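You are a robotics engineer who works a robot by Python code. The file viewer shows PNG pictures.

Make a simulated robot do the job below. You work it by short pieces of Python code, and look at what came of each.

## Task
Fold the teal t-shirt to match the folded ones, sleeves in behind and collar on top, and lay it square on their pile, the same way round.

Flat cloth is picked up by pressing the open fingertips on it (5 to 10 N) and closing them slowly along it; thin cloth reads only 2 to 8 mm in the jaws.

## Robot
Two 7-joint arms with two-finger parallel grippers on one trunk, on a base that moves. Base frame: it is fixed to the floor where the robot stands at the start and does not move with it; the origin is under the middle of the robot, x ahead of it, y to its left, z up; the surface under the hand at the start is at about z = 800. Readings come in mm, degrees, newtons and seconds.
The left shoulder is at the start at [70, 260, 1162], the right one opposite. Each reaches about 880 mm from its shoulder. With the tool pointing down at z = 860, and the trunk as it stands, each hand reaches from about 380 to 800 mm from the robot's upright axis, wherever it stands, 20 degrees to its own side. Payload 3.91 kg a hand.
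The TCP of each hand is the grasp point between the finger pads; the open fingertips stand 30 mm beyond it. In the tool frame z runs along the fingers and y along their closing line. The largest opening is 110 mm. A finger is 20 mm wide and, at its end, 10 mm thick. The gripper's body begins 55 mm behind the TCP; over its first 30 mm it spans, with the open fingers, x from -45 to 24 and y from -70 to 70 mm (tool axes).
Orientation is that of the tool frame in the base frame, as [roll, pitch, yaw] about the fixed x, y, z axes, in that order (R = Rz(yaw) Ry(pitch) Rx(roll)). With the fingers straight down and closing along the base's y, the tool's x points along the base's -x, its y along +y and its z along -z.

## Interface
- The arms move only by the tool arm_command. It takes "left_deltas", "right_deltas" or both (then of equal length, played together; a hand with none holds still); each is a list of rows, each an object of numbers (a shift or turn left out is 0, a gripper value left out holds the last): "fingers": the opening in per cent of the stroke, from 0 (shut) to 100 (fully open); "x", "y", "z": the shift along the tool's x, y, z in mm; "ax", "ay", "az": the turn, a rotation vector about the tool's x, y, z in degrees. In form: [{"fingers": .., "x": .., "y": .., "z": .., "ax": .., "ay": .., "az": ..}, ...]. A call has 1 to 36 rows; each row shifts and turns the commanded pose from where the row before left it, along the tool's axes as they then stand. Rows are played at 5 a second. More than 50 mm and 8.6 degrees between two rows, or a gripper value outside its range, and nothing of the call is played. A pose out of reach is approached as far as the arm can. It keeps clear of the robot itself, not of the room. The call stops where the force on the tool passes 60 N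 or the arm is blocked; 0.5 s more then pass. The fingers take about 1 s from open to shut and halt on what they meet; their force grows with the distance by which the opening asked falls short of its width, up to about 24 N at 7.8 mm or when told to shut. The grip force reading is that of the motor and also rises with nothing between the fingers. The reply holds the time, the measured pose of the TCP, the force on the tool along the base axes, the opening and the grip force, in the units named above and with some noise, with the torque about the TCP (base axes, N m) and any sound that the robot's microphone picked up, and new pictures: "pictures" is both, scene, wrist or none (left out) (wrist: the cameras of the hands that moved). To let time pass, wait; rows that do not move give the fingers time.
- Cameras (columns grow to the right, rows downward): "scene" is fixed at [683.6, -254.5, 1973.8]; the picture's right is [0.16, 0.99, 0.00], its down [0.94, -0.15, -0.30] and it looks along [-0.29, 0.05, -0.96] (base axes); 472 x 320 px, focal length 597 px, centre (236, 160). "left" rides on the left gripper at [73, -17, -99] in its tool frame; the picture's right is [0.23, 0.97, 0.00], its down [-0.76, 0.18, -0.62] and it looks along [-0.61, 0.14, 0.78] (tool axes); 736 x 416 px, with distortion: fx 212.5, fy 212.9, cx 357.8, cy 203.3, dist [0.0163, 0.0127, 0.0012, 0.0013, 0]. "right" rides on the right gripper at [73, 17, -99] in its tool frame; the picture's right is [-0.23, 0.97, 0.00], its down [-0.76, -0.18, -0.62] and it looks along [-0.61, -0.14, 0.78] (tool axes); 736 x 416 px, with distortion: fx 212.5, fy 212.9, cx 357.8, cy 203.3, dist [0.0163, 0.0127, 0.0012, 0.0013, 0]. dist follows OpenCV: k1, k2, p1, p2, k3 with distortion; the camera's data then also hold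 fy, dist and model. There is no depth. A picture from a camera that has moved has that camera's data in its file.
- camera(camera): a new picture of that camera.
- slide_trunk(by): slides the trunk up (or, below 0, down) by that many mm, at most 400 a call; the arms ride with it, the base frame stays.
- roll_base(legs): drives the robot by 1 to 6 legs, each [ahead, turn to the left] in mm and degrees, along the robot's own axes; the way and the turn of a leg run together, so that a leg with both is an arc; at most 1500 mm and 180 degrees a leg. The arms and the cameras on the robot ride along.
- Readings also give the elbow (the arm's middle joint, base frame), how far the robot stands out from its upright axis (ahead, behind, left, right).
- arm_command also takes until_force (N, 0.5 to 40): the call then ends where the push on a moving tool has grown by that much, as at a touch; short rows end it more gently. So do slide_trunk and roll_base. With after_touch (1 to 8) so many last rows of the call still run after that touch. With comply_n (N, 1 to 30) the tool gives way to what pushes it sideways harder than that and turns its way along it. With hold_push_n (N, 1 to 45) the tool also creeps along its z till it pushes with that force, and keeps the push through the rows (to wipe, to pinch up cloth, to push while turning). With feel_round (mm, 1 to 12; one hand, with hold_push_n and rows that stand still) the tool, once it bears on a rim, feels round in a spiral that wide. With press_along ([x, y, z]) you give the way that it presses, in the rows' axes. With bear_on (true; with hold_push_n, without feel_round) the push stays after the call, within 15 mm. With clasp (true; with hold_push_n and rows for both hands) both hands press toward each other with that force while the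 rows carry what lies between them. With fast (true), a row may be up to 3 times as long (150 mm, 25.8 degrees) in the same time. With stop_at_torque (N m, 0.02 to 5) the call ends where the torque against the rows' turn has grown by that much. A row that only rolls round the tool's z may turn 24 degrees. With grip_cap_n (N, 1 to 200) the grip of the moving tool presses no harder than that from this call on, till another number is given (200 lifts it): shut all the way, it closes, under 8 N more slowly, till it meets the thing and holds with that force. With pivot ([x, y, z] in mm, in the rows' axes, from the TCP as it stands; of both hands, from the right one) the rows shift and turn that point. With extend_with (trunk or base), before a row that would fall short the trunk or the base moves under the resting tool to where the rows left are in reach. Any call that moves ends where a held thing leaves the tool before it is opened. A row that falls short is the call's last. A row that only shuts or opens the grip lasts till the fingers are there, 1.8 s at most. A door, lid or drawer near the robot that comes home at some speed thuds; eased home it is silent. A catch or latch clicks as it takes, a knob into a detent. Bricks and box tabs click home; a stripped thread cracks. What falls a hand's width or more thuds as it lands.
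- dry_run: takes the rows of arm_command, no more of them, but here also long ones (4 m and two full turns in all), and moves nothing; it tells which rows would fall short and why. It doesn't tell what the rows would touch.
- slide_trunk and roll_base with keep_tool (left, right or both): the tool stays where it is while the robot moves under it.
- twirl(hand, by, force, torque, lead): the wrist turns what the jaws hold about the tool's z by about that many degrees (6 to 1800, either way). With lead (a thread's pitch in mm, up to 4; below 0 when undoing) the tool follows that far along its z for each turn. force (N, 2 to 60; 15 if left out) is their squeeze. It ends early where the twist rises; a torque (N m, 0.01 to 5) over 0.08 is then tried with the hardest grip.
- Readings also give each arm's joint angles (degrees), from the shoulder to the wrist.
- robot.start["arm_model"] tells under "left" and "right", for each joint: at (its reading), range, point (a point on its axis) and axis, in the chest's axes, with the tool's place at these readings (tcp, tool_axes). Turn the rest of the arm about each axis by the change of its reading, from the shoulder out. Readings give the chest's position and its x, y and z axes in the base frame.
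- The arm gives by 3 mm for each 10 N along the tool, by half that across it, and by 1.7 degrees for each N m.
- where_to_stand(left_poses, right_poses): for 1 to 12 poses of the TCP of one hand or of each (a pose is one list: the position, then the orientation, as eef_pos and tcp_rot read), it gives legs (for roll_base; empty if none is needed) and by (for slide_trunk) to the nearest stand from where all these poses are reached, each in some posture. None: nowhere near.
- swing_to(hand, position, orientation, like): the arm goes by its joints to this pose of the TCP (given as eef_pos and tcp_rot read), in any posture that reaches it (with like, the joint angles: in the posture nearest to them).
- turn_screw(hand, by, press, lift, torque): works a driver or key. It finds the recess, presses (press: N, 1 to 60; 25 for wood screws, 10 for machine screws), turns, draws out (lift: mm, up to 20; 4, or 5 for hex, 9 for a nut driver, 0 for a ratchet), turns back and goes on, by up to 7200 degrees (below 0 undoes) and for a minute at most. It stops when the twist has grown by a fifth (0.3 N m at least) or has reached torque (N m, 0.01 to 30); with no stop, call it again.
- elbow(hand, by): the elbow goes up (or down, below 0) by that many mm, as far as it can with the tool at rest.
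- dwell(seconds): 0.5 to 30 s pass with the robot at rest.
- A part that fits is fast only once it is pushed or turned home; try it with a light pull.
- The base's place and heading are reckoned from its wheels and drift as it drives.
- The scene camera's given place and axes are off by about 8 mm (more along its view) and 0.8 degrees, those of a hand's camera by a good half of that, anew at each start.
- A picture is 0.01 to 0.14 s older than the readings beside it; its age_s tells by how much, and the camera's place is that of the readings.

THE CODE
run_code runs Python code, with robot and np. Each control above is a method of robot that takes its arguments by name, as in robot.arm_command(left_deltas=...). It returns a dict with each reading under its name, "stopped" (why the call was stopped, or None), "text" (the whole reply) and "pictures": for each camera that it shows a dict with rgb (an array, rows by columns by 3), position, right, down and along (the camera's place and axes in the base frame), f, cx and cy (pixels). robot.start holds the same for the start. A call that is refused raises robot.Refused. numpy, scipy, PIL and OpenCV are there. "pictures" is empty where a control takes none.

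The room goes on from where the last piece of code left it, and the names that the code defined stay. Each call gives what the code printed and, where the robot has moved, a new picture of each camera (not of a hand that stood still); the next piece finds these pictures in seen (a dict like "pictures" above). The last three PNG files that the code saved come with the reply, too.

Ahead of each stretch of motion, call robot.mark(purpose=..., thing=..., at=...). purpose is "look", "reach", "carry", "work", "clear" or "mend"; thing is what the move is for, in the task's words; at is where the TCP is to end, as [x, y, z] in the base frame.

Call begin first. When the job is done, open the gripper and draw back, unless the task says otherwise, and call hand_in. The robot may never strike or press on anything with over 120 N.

Request:
begin()

```text
The code runs in /workdir/runs/start0.
time: 0.0
left_eef_pos: [316.3, -19.2, 1097.6]
left_tcp_rot: [-180.0, 0.0, -179.9]
left_contact_force: [0.0, 0.0, 0.0]
left_moment: [0.0, 0.0, 0.0]
left_opening: 109.9
left_finger_force: 0.0
left_joint angles: [131.6, -0.8, -89.7, 120.4, -65.5, 34.7, -140.9]
left_elbow: [352.0, 224.0, 1413.0]
right_eef_pos: [435.2, -460.0, 1083.7]
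right_tcp_rot: [-180.0, 0.0, 180.0]
right_contact_force: [0.0, 0.0, 0.0]
right_moment: [0.0, 0.0, 0.0]
right_opening: 109.9
right_finger_force: 0.2
right_joint angles: [-22.8, 133.3, 22.0, 111.0, -66.9, 33.4, 135.3]
right_elbow: [200.0, -528.0, 1398.0]
trunk travel left (down, up): [-672.0, 268.0]
robot x, y, heading: [-1.8, 1.3, 0.2]
stands out: [490.0, 280.0, 320.0, 610.0]
chest position: [0.2, -0.2, 1161.7]
chest axes: [[1.0, 0.0, -0.0001], [0.0, 1.0, 0.0002], [0.0001, -0.0002, 1.0]]
at 0 s; pictures: scene, right, left
```

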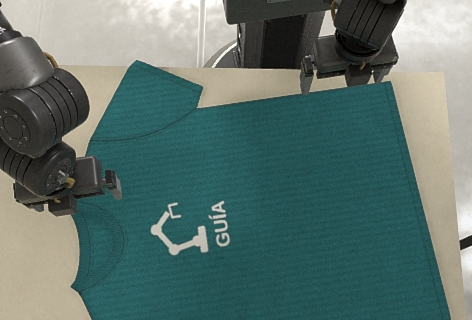

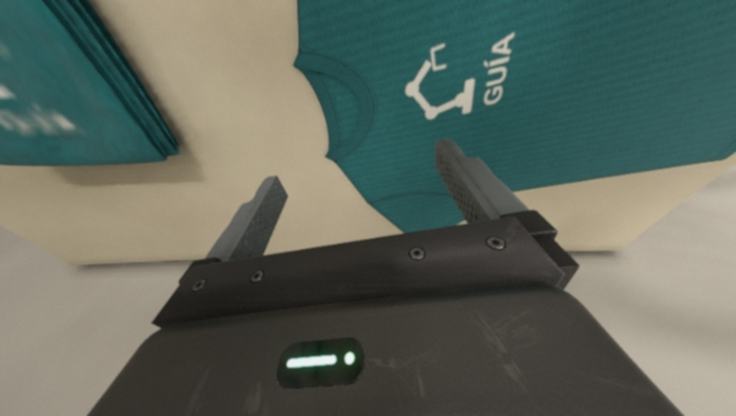

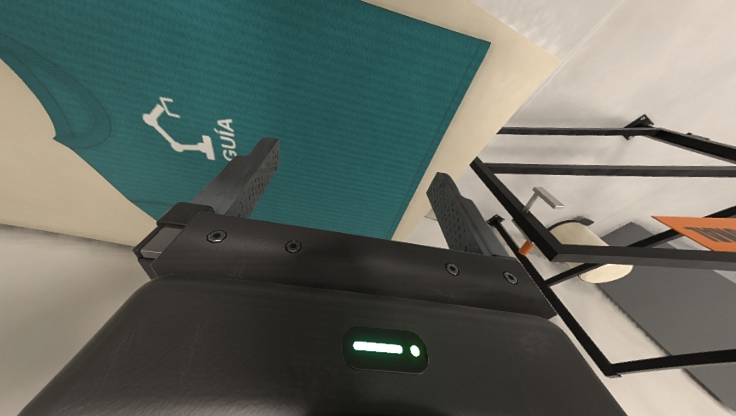

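```python
import numpy as np, cv2
from PIL import Image
print(robot.start.keys())
for k,v in robot.start['pictures'].items():
    print(k,{a:(b if a!='rgb' else b.shape) for a,b in v.items()})
print(robot.start['arm_model'])
print(robot.start['text'])
```

```text
dict_keys(['stopped', 'text', 'time', 'left_eef_pos', 'left_tcp_rot', 'left_contact_force', 'left_moment', 'left_opening', 'left_finger_force', 'left_joint angles', 'left_elbow', 'right_eef_pos', 'right_tcp_rot', 'right_contact_force', 'right_moment', 'right_opening', 'right_finger_force', 'right_joint angles', 'right_elbow', 'trunk travel left (down, up)', 'robot x, y, heading', 'stands out', 'chest position', 'chest axes', 'pictures', 'arm_model'])
scene {'position': array([ 683.6, -254.5, 1973.8]), 'right': array([0.1574, 0.9875, 0.    ]), 'down': array([ 0.9434, -0.1503, -0.2957]), 'along': array([-0.292 ,  0.0465, -0.9553]), 'f': 597.1, 'cx': 236.0, 'cy': 160.0, 'age_s': 0.07, 'rgb': (320, 472, 3)}
right {'position': array([ 362.1, -443.2, 1182. ]), 'right': array([ 2.271e-01,  9.739e-01, -5.000e-04]), 'down': array([ 0.7609, -0.1771,  0.6241]), 'along': array([ 0.6078, -0.1421, -0.7813]), 'f': 212.5, 'cx': 357.8, 'cy': 203.3, 'fy': 212.9, 'dist': array([0.0163, 0.0127, 0.0012, 0.0013, 0.    ]), 'model': 'radial', 'age_s': 0.029, 'rgb': (416, 736, 3)}
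left {'position': array([ 243.4,  -37. , 1197.4]), 'right': array([-0.2286,  0.9735, -0.0014]), 'down': array([0.7606, 0.1795, 0.6239]), 'along': array([ 0.6077,  0.1415, -0.7815]), 'f': 212.5, 'cx': 357.8, 'cy': 203.3, 'fy': 212.9, 'dist': array([0.0163, 0.0127, 0.0012, 0.0013, 0.    ]), 'model': 'radial', 'age_s': 0.046, 'rgb': (416, 736, 3)}
{'left': {'at': [131.63, -0.83, -89.74, 120.35, -65.45, 34.7, -140.87], 'range': [[-66.0, 170.0], [-23.0, 147.0], [-147.0, 147.0], [2.0, 144.0], [-84.0, 84.0], [-115.0, 115.0], [-172.0, 172.0]], 'point': [[69.8, 188.0, 0.0], [69.8, 260.4, 0.0], [154.7, 258.8, 75.4], [352.2, 224.0, 251.2], [281.5, 9.4, 189.8], [315.9, -18.5, 126.1], [315.9, -18.6, 71.1]], 'axis': [[0.0, -1.0, 0.0002], [-0.6645, 0.0002, 0.7473], [-0.7473, 0.0144, -0.6644], [0.6644, -0.0046, -0.7474], [-0.6378, 0.5177, -0.5702], [0.6303, 0.7763, -0.0003], [-0.0007, 0.0009, 1.0]], 'slides': [False, False, False, False, False, False, False], 'tcp': [316.0, -18.7, -63.9], 'tool_axes': [[-1.0, -0.0009, -0.0007], [-0.0009, 1.0, -0.0009], [0.0007, -0.0009, -1.0]]}, 'right': {'at': [-22.79, 133.29, 21.97, 111.03, -66.85, 33.43, 135.27], 'range': [[-66.0, 170.0], [-23.0, 147.0], [-147.0, 147.0], [2.0, 144.0], [-84.0, 84.0], [-115.0, 115.0], [-172.0, 172.0]], 'point': [[69.8, -187.5, 0.1], [69.8, -259.9, 0.1], [100.0, -342.5, 71.9], [200.1, -527.3, 236.1], [404.4, -429.4, 177.1], [434.8, -459.5, 112.4], [434.8, -459.5, 57.4]], 'axis': [[0.0, -1.0, 0.0002], [-0.922, 0.0001, 0.3873], [0.2656, -0.7277, 0.6323], [-0.0835, 0.6361, 0.7671], [0.5925, -0.5873, 0.5514], [0.7039, 0.7103, 0.0001], [0.0005, -0.0004, -1.0]], 'slides': [False, False, False, False, False, False, False], 'tcp': [434.9, -459.5, -77.6], 'tool_axes': [[-1.0, 0.0003, -0.0005], [0.0003, 1.0, -0.0004], [0.0005, -0.0004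, -1.0]]}}
time: 0.0
left_eef_pos: [316.3, -19.2, 1097.6]
left_tcp_rot: [-180.0, 0.0, -179.9]
left_contact_force: [0.0, 0.0, 0.0]
left_moment: [0.0, 0.0, 0.0]
left_opening: 109.9
left_finger_force: 0.0
left_joint angles: [131.6, -0.8, -89.7, 120.4, -65.5, 34.7, -140.9]
left_elbow: [352.0, 224.0, 1413.0]
right_eef_pos: [435.2, -460.0, 1083.7]
right_tcp_rot: [-180.0, 0.0, 180.0]
right_contact_force: [0.0, 0.0, 0.0]
right_moment: [0.0, 0.0, 0.0]
right_opening: 109.9
right_finger_force: 0.2
right_joint angles: [-22.8, 133.3, 22.0, 111.0, -66.9, 33.4, 135.3]
right_elbow: [200.0, -528.0, 1398.0]
trunk travel left (down, up): [-672.0, 268.0]
robot x, y, heading: [-1.8, 1.3, 0.2]
stands out: [490.0, 280.0, 320.0, 610.0]
chest position: [0.2, -0.2, 1161.7]
chest axes: [[1.0, 0.0, -0.0001], [0.0, 1.0, 0.0002], [0.0001, -0.0002, 1.0]]
at 0 s; pictures: none, as the robot has not moved
```

```python
from scipy.spatial.transform import Rotation as Rot
def proj(cam,P):
    P=np.asarray(P,float); d=P-cam['position']
    X=d@cam['right']; Y=d@cam['down']; Z=d@cam['along']
    x=X/Z; y=Y/Z
    if 'dist' in cam:
        k1,k2,p1,p2,k3=cam['dist']; r2=x*x+y*y
        f=1+k1*r2+k2*r2*r2+k3*r2**3
        x,y=x*f+2*p1*x*y+p2*(r2+2*x*x), y*f+p1*(r2+2*y*y)+2*p2*x*y
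    u=cam['f']*x+cam['cx']; v=cam.get('fy',cam['f'])*y+cam['cy']
    u=np.where(Z>1,u,-1e4)
    return np.stack([u,v],-1)
def ray(cam,uv):
    K=np.array([[cam['f'],0,cam['cx']],[0,cam.get('fy',cam['f']),cam['cy']],[0,0,1]])
    p=cv2.undistortPoints(np.array([[uv]],float),K,np.array(cam.get('dist',np.zeros(5)),float))[0,0]
    return p[0]*cam['right']+p[1]*cam['down']+cam['along']
def bp(cam,uv,z=800):
    d=ray(cam,uv); t=(z-cam['position'][2])/d[2]
    return cam['position']+t*d
def ortho(cam,z=800,xr=(200,1100),yr=(-1100,400),s=1.0,grid=True):
    # picture: up = +x, left = +y  (robot's view)
    xs=np.arange(xr[1],xr[0],-1/s); ys=np.arange(yr[1],yr[0],-1/s)
    Y,X=np.meshgrid(ys,xs)
    uv=proj(cam,np.stack([X,Y,np.full_like(X,z)],-1)).astype(np.float32)
    im=cv2.remap(np.ascontiguousarray(cam['rgb']),uv[...,0],uv[...,1],cv2.INTER_CUBIC)
    if grid:
        g=im.copy()
        for x in range(int(np.ceil(xr[0]/100))*100,int(xr[1])+1,100):
            r=int(round((xr[1]-x)*s)); cv2.line(g,(0,r),(g.shape[1],r),(255,255,0),1); cv2.putText(im,str(x),(2,r-2),0,0.45,(255,0,0),1);cv2.putText(g,str(x),(2,r-2),0,0.45,(255,0,0),1)
        for y in range(int(np.ceil(yr[0]/100))*100,int(yr[1])+1,100):
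            c=int(round((yr[1]-y)*s)); cv2.line(g,(c,0),(c,g.shape[0]),(255,255,0),1); cv2.putText(im,str(y),(c+2,12),0,0.45,(255,0,0),1);cv2.putText(g,str(y),(c+2,12),0,0.45,(255,0,0),1)
        im=cv2.addWeighted(im,0.65,g,0.35,0)
    return im
def save(im,n): Image.fromarray(im).save(n)
S0=robot.start['pictures']
for k in S0: save(ortho(S0[k],yr=(-1200,400),xr=(150,1200),s=0.9),f'o_{k}.png')
```

```text
at 0 s; pictures: o_scene.png, o_right.png, o_left.png
```

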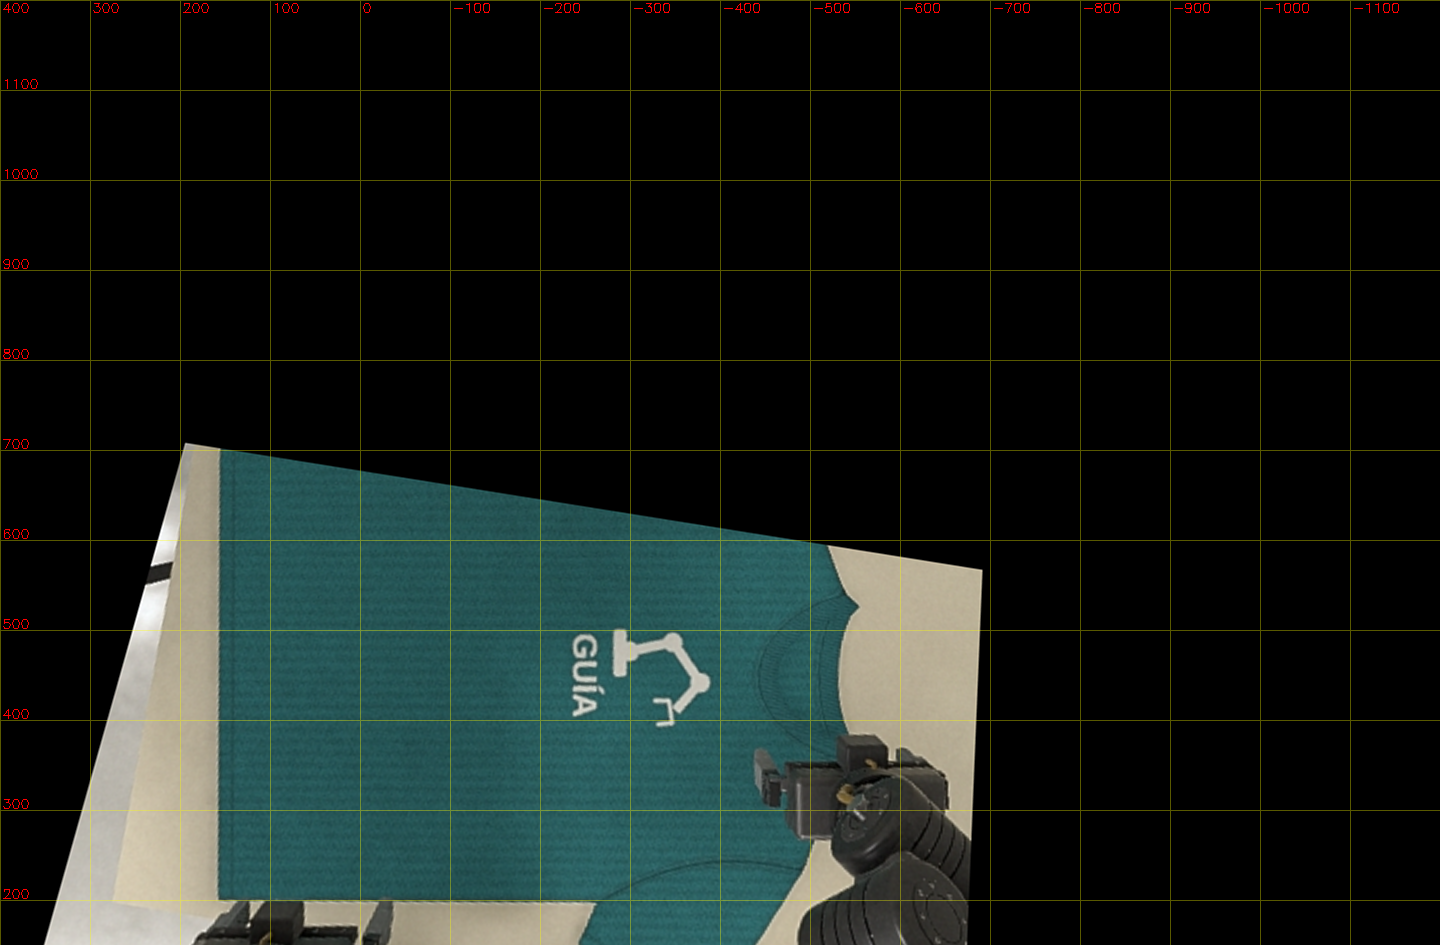

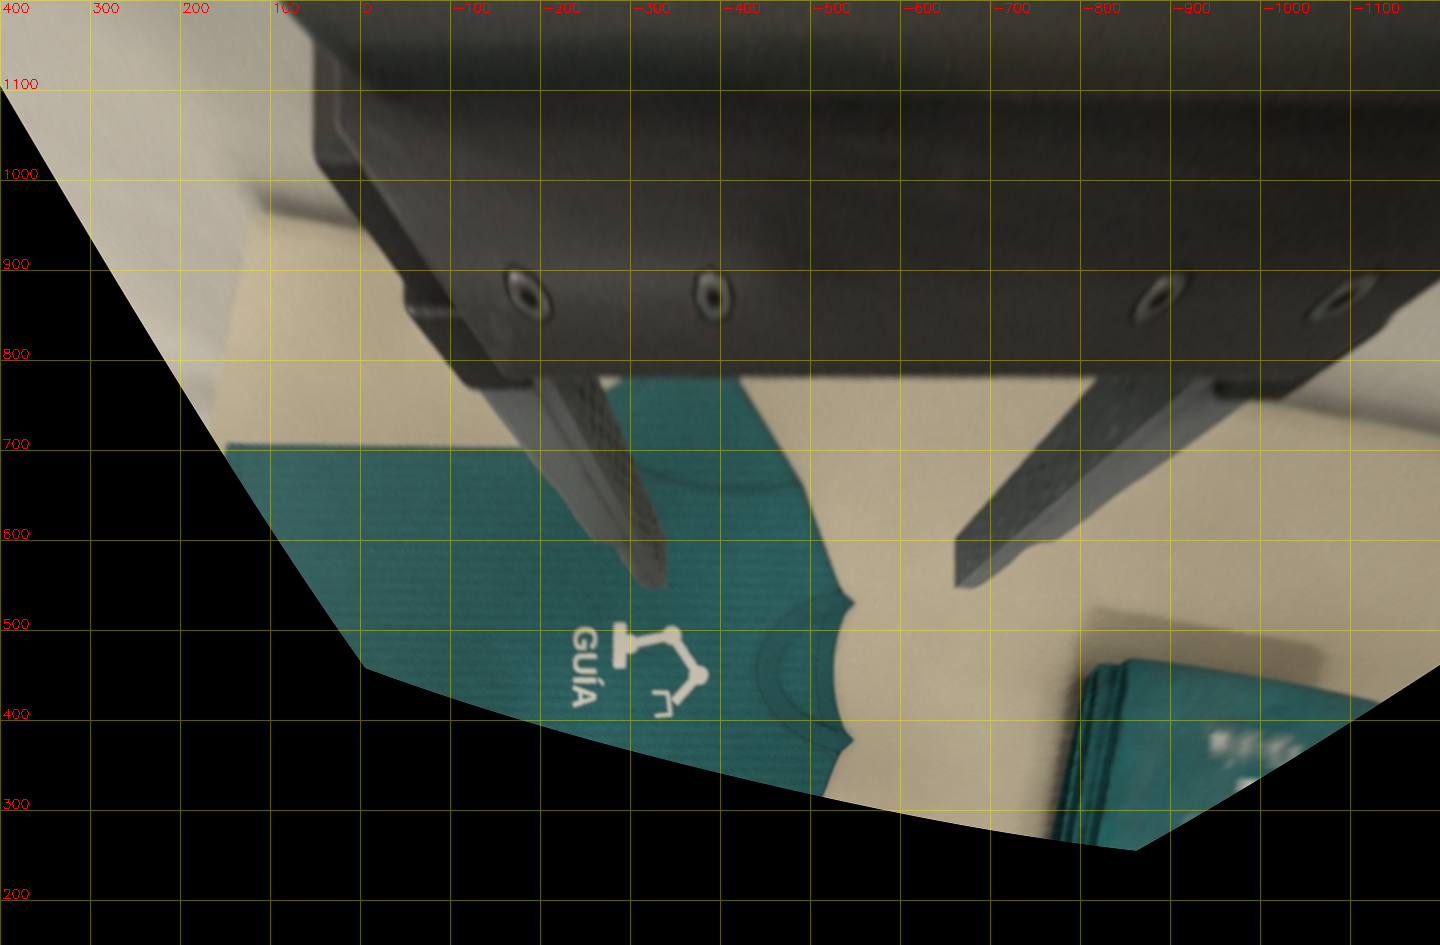

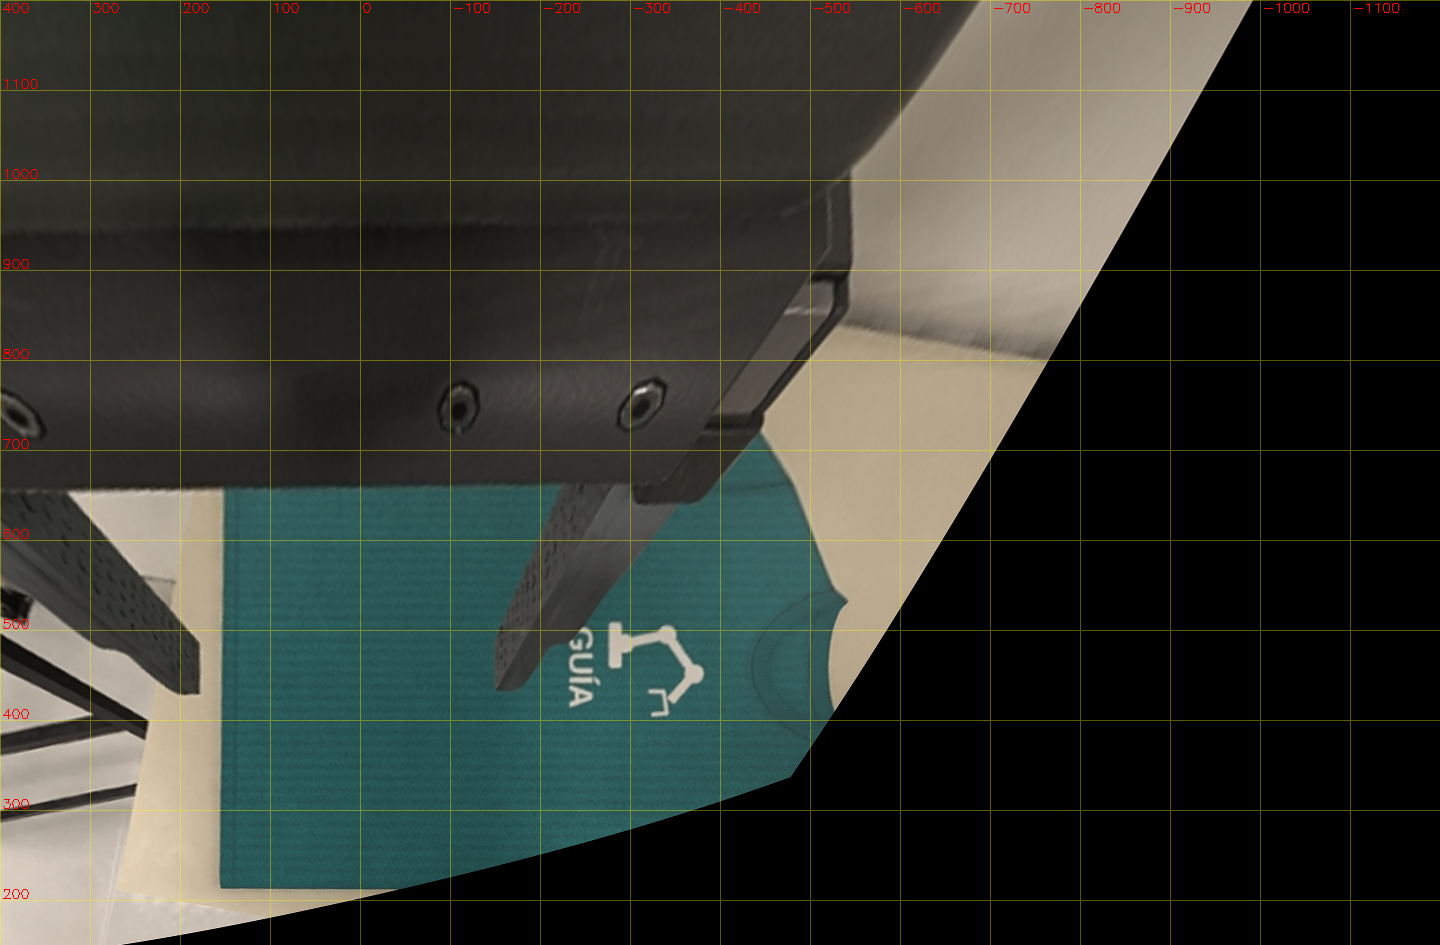

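```python
import time,os,shutil
print(os.cpu_count())
save(cv2.resize(S0['scene']['rgb'],None,fx=3,fy=3,interpolation=cv2.INTER_CUBIC),'a.png')
save(ortho(S0['scene'],yr=(-700,350),xr=(0,750),s=1.4),'b.png')
save(cv2.resize(S0['right']['rgb'][:280,:368],None,fx=3.5,fy=3.5,interpolation=cv2.INTER_CUBIC),'c.png')

ST=dict(robot.start)
def upd(r):
    for k,v in r.items():
        if k not in('pictures',): ST[k]=v
    return r
def pose(h):
    return np.array(ST[h+'_eef_pos'],float), Rot.from_euler('xyz',ST[h+'_tcp_rot'],degrees=True)
R0=Rot.from_euler('xyz',[180,0,180],degrees=True)
def ori(yaw=0,lean=None):
    # fingers down, yawed about base z; lean = rotation vector (deg, base axes) applied after
    R=Rot.from_euler('z',yaw,degrees=True)*R0
    if lean is not None: R=Rot.from_rotvec(np.array(lean,float),degrees=True)*R
    return R
def rows_from(h,poses,fingers=None,start=None):
    p,R=pose(h) if start is None else start
    rows=[]
    for i,(q,Q) in enumerate(poses):
        d=R.inv().apply(np.array(q,float)-p); a=(R.inv()*Q).as_rotvec(degrees=True)
        row=dict(x=float(d[0]),y=float(d[1]),z=float(d[2]),ax=float(a[0]),ay=float(a[1]),az=float(a[2]))
        if fingers is not None and fingers[i] is not None: row['fingers']=float(fingers[i])
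        rows.append(row); p,R=np.array(q,float),Q
    return rows
def ease(n):
    t=np.arange(1,n+1)/n
    return 0.5*t+0.5*(3*t*t-2*t**3)
def line(a,b,n,e=True):
    (p,R),(q,Q)=a,b; p=np.array(p,float); q=np.array(q,float)
    rv=(Q*R.inv()).as_rotvec()
    return [(p+(q-p)*t,Rot.from_rotvec(rv*t)*R) for t in (ease(n) if e else np.arange(1,n+1)/n)]
def nrows(a,b,mm=35,deg=6.5):
    return int(max(2,np.ceil(np.linalg.norm(np.array(a[0])-np.array(b[0]))/mm),np.ceil(np.degrees((a[1].inv()*b[1]).magnitude())/deg)))
def show(r):
    print('t',r.get('time'),'stopped',r.get('stopped'))
    for h in('left','right'):
        print(h,r.get(h+'_eef_pos'),r.get(h+'_tcp_rot'),'F',r.get(h+'_contact_force'),'open',r.get(h+'_opening'),r.get(h+'_finger_force'),'q',r.get(h+'_joint angles'))
CAM={'left':(np.array([73,-17,-99.]),),'right':(np.array([73,17,-99.]),)}
def camrel(h):
    c=S0[h]; p=np.array(robot.start[h+'_eef_pos']); R=Rot.from_euler('xyz',robot.start[h+'_tcp_rot'],degrees=True)
    return {k:(R.inv().apply(c[k]-p) if k=='position' else R.inv().apply(c[k])) for k in('position','right','down','along')}
CR={h:camrel(h) for h in('left','right')}
def camat(h,p,R):
    c={k:v for k,v in S0[h].items() if k!='rgb'}
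    for k in('right','down','along'): c[k]=R.apply(CR[h][k])
    c['position']=np.array(p)+R.apply(CR[h]['position']); return c
print(CR)
```

```text
2
{'left': {'position': array([ 72.93095581, -17.67273845, -99.8       ]), 'right': array([0.22690057, 0.9738975 , 0.0014    ]), 'down': array([-0.76091213,  0.17817223, -0.6239    ]), 'along': array([-0.60794604,  0.14043915,  0.7815    ])}, 'right': {'position': array([ 73.1,  16.8, -98.3]), 'right': array([-2.271e-01,  9.739e-01,  5.000e-04]), 'down': array([-0.7609, -0.1771, -0.6241]), 'along': array([-0.6078, -0.1421,  0.7813])}}
at 0 s; pictures: a.png, b.png, c.png
```

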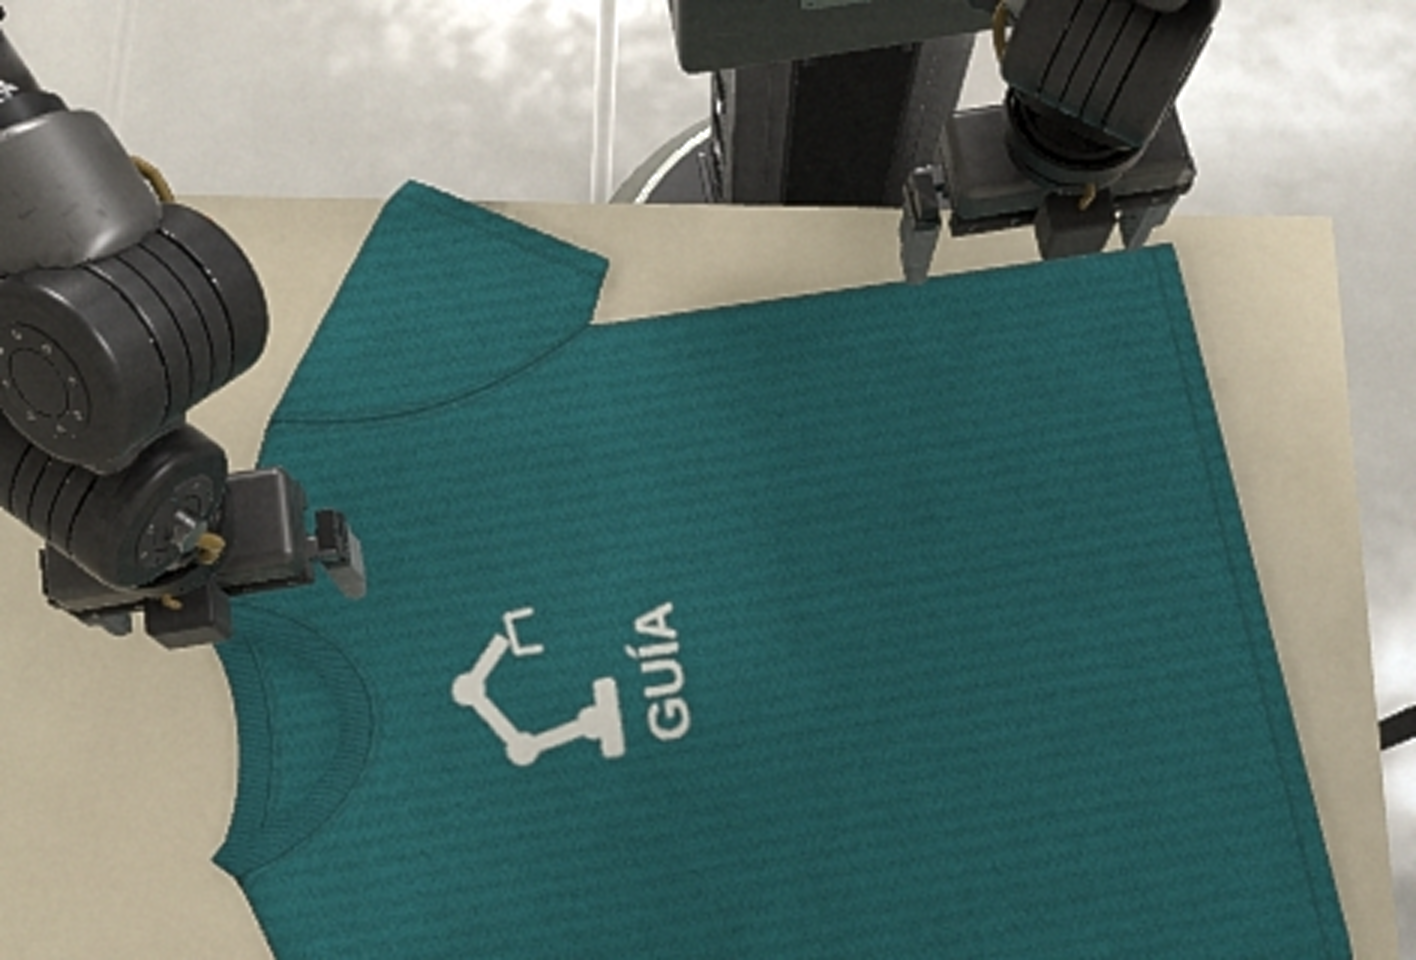

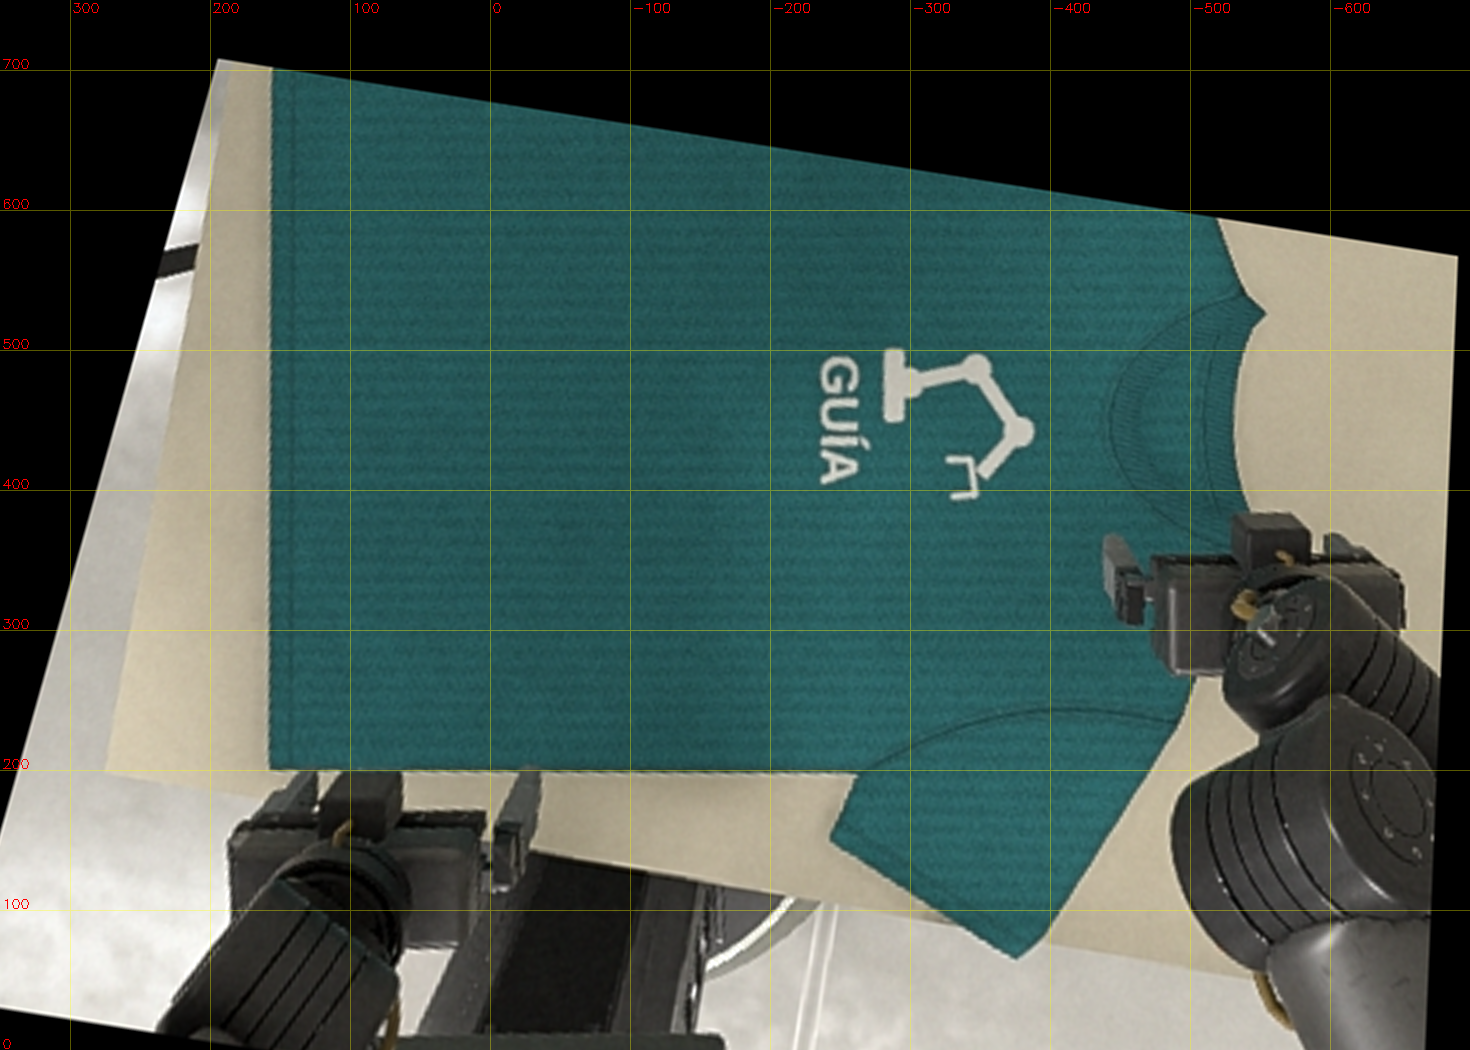

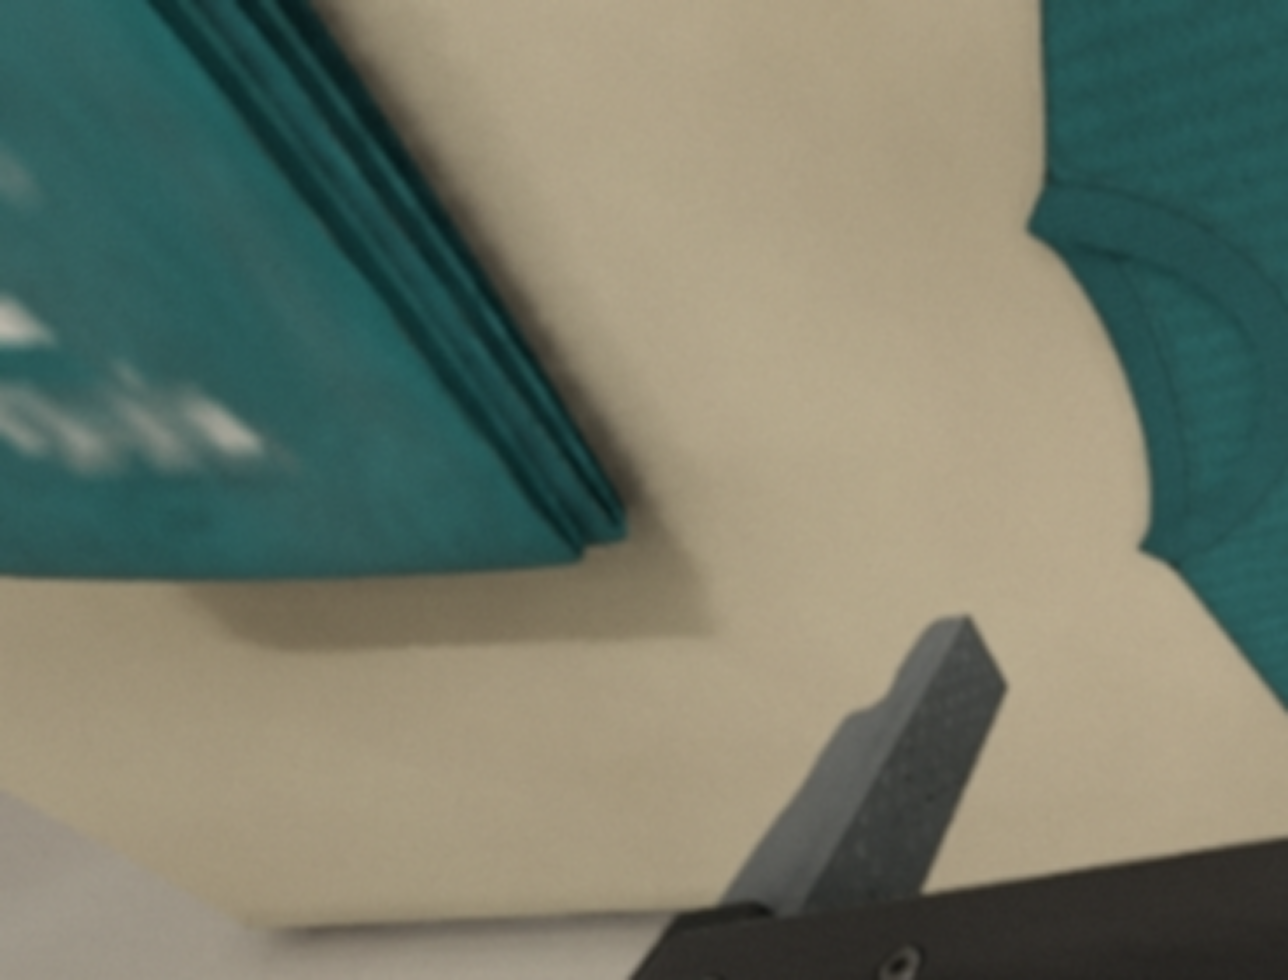

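```python
def rotz(a): return Rot.from_euler('z',a,degrees=True)
ex=rotz(-10).apply([1,0,0]); ey=rotz(-10).apply([0,1,0])
c0=np.array([455,-805,845.])
pile=[c0,c0-270*ey,c0-270*ey-360*ex,c0-360*ex]
for p,R in [((250,-700,1130),ori(0,(0,25,0))),((260,-720,1130),ori(-10,(0,28,0))),((280,-660,1120),ori(0,(-12,28,0))),((200,-760,1130),ori(-10,(0,20,0)))]:
    c=camat('right',p,R); print(p,c['position'].round(),proj(c,pile).round().tolist())
    a=pose('right'); b=(np.array(p,float),R)
    r=robot.dry_run(right_deltas=rows_from('right',line(a,b,nrows(a,b))))
    print(r['text'])
```

```text
(250, -700, 1130) [ 225. -683. 1250.] [[343.0, 269.0], [225.0, 267.0], [188.0, 92.0], [332.0, 84.0]]
every row is in reach
(260, -720, 1130) [ 245. -691. 1249.] [[378.0, 272.0], [265.0, 280.0], [219.0, 122.0], [345.0, 88.0]]
every row is in reach
(280, -660, 1120) [ 260. -620. 1235.] [[345.0, 259.0], [244.0, 242.0], [225.0, 83.0], [345.0, 71.0]]
every row is in reach
(200, -760, 1130) [ 169. -731. 1246.] [[399.0, 267.0], [288.0, 277.0], [230.0, 123.0], [369.0, 87.0]]
every row is in reach
at 0 s; pictures: scene
```

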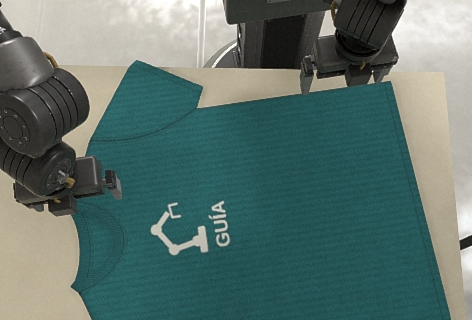

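```python
for p,R in [((260,-720,1110),ori(0,(0,42,0))),((260,-760,1100),ori(0,(-10,40,0))),((240,-740,1100),ori(0,(-15,38,0))),((220,-780,1100),ori(0,(-10,35,0))),((200,-800,1100),ori(0,(-10,30,0)))]:
    c=camat('right',p,R); print(p,c['position'].round(),proj(c,pile).round().tolist())
    a=pose('right'); b=(np.array(p,float),R)
    r=robot.dry_run(right_deltas=rows_from('right',line(a,b,nrows(a,b))))
    print(r['text'])
```

```text
(260, -720, 1110) [ 271. -703. 1232.] [[353.0, 324.0], [217.0, 314.0], [224.0, 134.0], [354.0, 127.0]]
every row is in reach
(260, -760, 1100) [ 266. -723. 1218.] [[391.0, 314.0], [264.0, 287.0], [271.0, 117.0], [402.0, 106.0]]
every row is in reach
(240, -740, 1100) [ 241. -694. 1215.] [[389.0, 316.0], [273.0, 282.0], [278.0, 120.0], [405.0, 111.0]]
every row is in reach
(220, -780, 1100) [ 215. -744. 1218.] [[403.0, 318.0], [277.0, 291.0], [275.0, 120.0], [415.0, 111.0]]
every row is in reach
(200, -800, 1100) [ 185. -764. 1217.] [[414.0, 310.0], [288.0, 286.0], [279.0, 113.0], [428.0, 105.0]]
every row is in reach
at 0 s; pictures: scene
```

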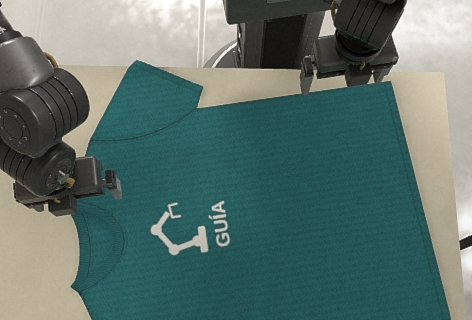

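```python
for p,R in [((240,-740,1130),ori(0,(0,10,0))),((240,-780,1130),ori(0,(-10,10,0))),((220,-760,1120),ori(0,(-15,8,0))),((250,-760,1130),ori(0,(-20,12,0)))]:
    c=camat('right',p,R); print(p,c['position'].round(),proj(c,pile).round().tolist())
    a=pose('right'); b=(np.array(p,float),R)
    r=robot.dry_run(right_deltas=rows_from('right',line(a,b,nrows(a,b))))
    print(r['text'])
```

```text
(240, -740, 1130) [ 185. -723. 1240.] [[356.0, 228.0], [241.0, 230.0], [159.0, 31.0], [343.0, 22.0]]
every row is in reach
(240, -780, 1130) [ 185. -745. 1235.] [[394.0, 222.0], [283.0, 212.0], [231.0, 18.0], [408.0, -1.0]]
every row is in reach
(220, -760, 1120) [ 161. -717. 1220.] [[396.0, 225.0], [290.0, 209.0], [239.0, 24.0], [413.0, 5.0]]
every row is in reach
(250, -760, 1130) [ 198. -708. 1229.] [[407.0, 222.0], [302.0, 201.0], [267.0, 16.0], [434.0, -11.0]]
every row is in reach
at 0 s; pictures: scene
```

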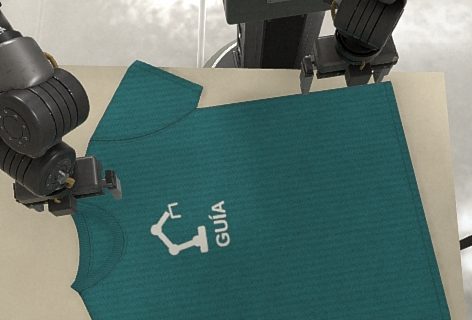

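```python
b=(np.array([220,-750,1125.]),ori(0,(-16,9,0))); a=pose('right')
robot.mark(purpose='look',thing='pile of folded t-shirts',at=b[0].tolist())
r=upd(robot.arm_command(right_deltas=rows_from('right',line(a,b,nrows(a,b))),pictures='both')); show(r)
P1=robot.camera(camera='right')['pictures']['right']
S1=robot.camera(camera='scene')['pictures']['scene']
save(cv2.resize(P1['rgb'][:280,180:520],None,fx=3.5,fy=3.5,interpolation=cv2.INTER_CUBIC),'a.png')
save(ortho(P1,z=845,yr=(-1200,-600),xr=(-50,550),s=1.6),'b.png')
```

```text
t 2.8 stopped None
left [316.2, -19.4, 1097.6] [-180.0, 0.0, -180.0] F [0.1, 0.0, 0.3] open 109.9 0.1 q [131.6, -0.9, -89.8, 120.3, -65.5, 34.7, -140.9]
right [219.3, -750.2, 1125.8] [-163.8, -8.9, 178.7] F [0.1, 0.9, 0.7] open 109.9 0.0 q [7.2, 135.4, -34.9, 93.6, -71.2, 26.4, 82.0]
at 3 s; pictures: scene, right, a.png, b.png
```

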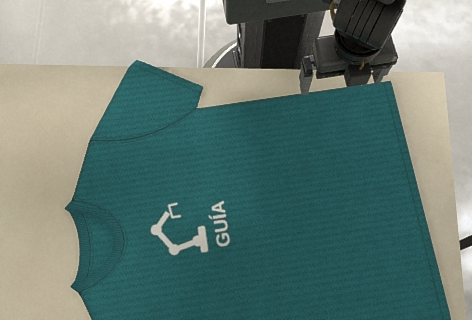

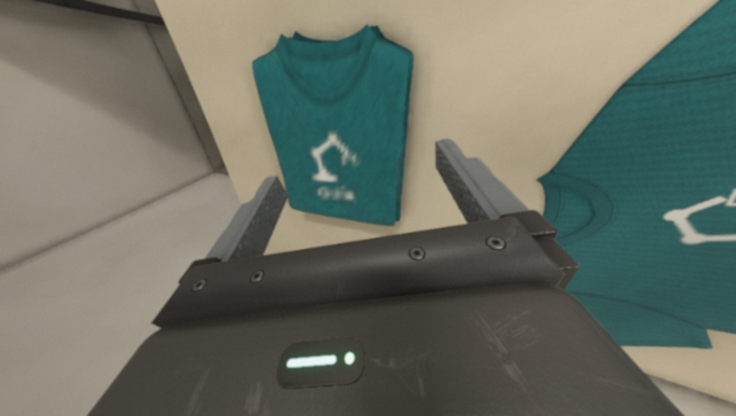

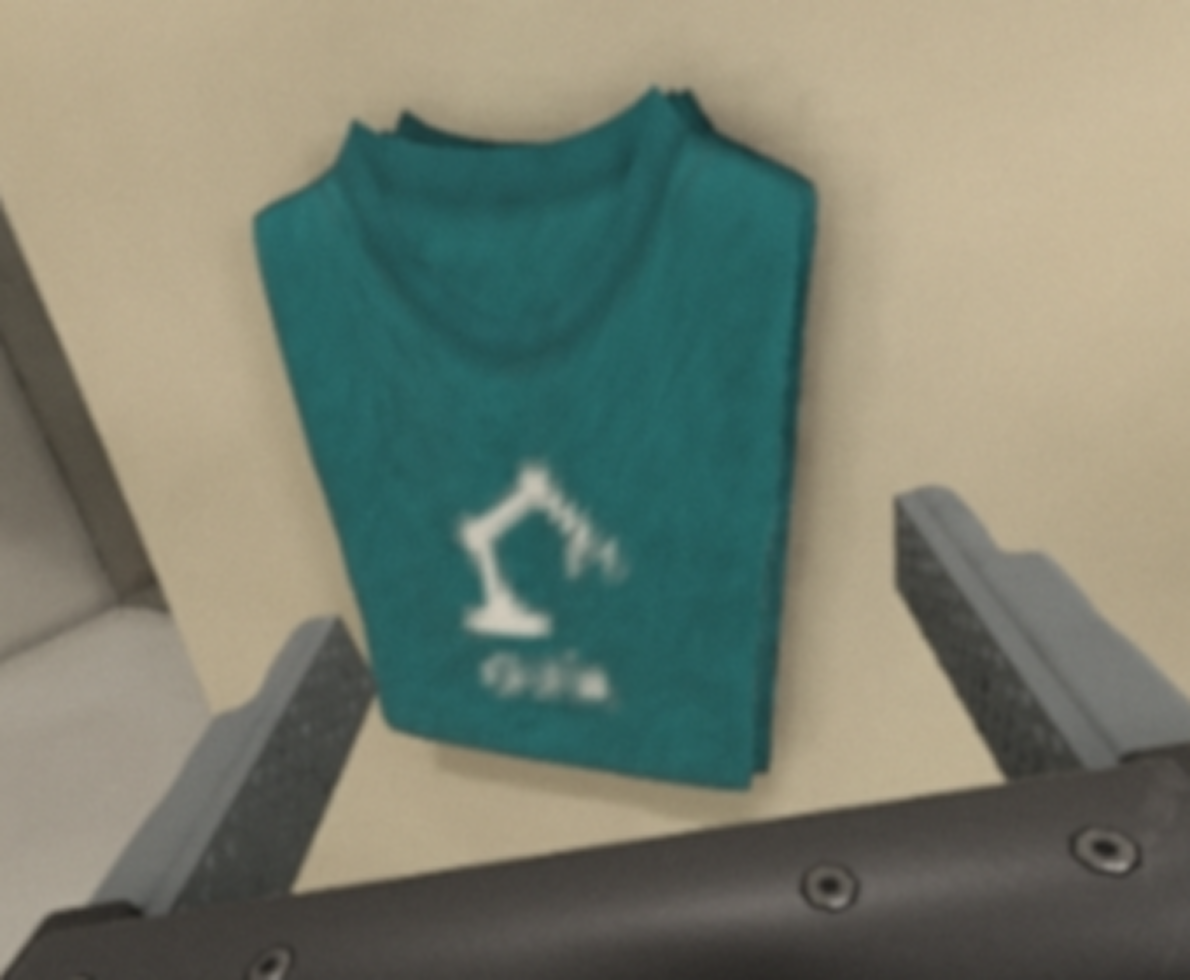

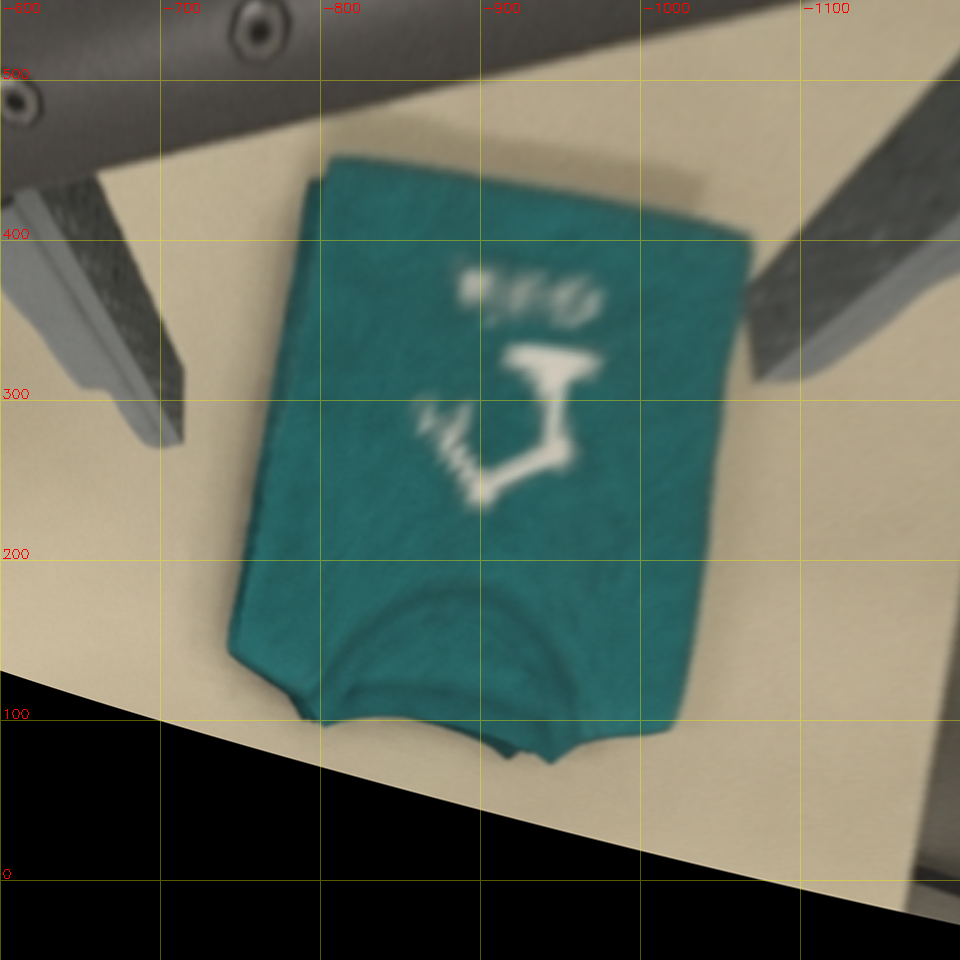

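```python
def tri(obs):
    A=np.zeros((3,3)); b=np.zeros(3)
    for c,uv in obs:
        d=ray(c,uv); d/=np.linalg.norm(d); M=np.eye(3)-np.outer(d,d); A+=M; b+=M@c['position']
    p=np.linalg.solve(A,b); return p.round(1),[ (proj(c,p)-uv).round(1) for c,uv in obs]
print(tri([(S0['right'],(166.6,158)),(P1,(394,224.7))]))
print(tri([(S0['right'],(66.6,122.4)),(P1,(349.5,196.1))]))
print('neck',tri([(S0['right'],(1140/3.5-.5,548/3.5-.5)),(P1,(538,179))]))
save(ortho(P1,z=800,yr=(-1300,0),xr=(-50,950),s=1.0),'a.png')
save(ortho(S1,yr=(-700,350),xr=(0,750),s=1.4),'b.png')
save(ortho(S0['right'],z=845,yr=(-1200,-600),xr=(-50,550),s=1.6),'c.png')
```

```text
(array([ 455.3, -807. ,  838.5]), [array([ 0., -0.]), array([-0.,  0.])])
(array([ 376.7, -898.8,  839. ]), [array([-0. ,  0.2]), array([ 0. , -0.1])])
neck (array([ 460.5, -537.9,  785.2]), [array([ -6.1, -39.6]), array([-5. , 35.2])])
at 3 s; pictures: a.png, b.png, c.png
```

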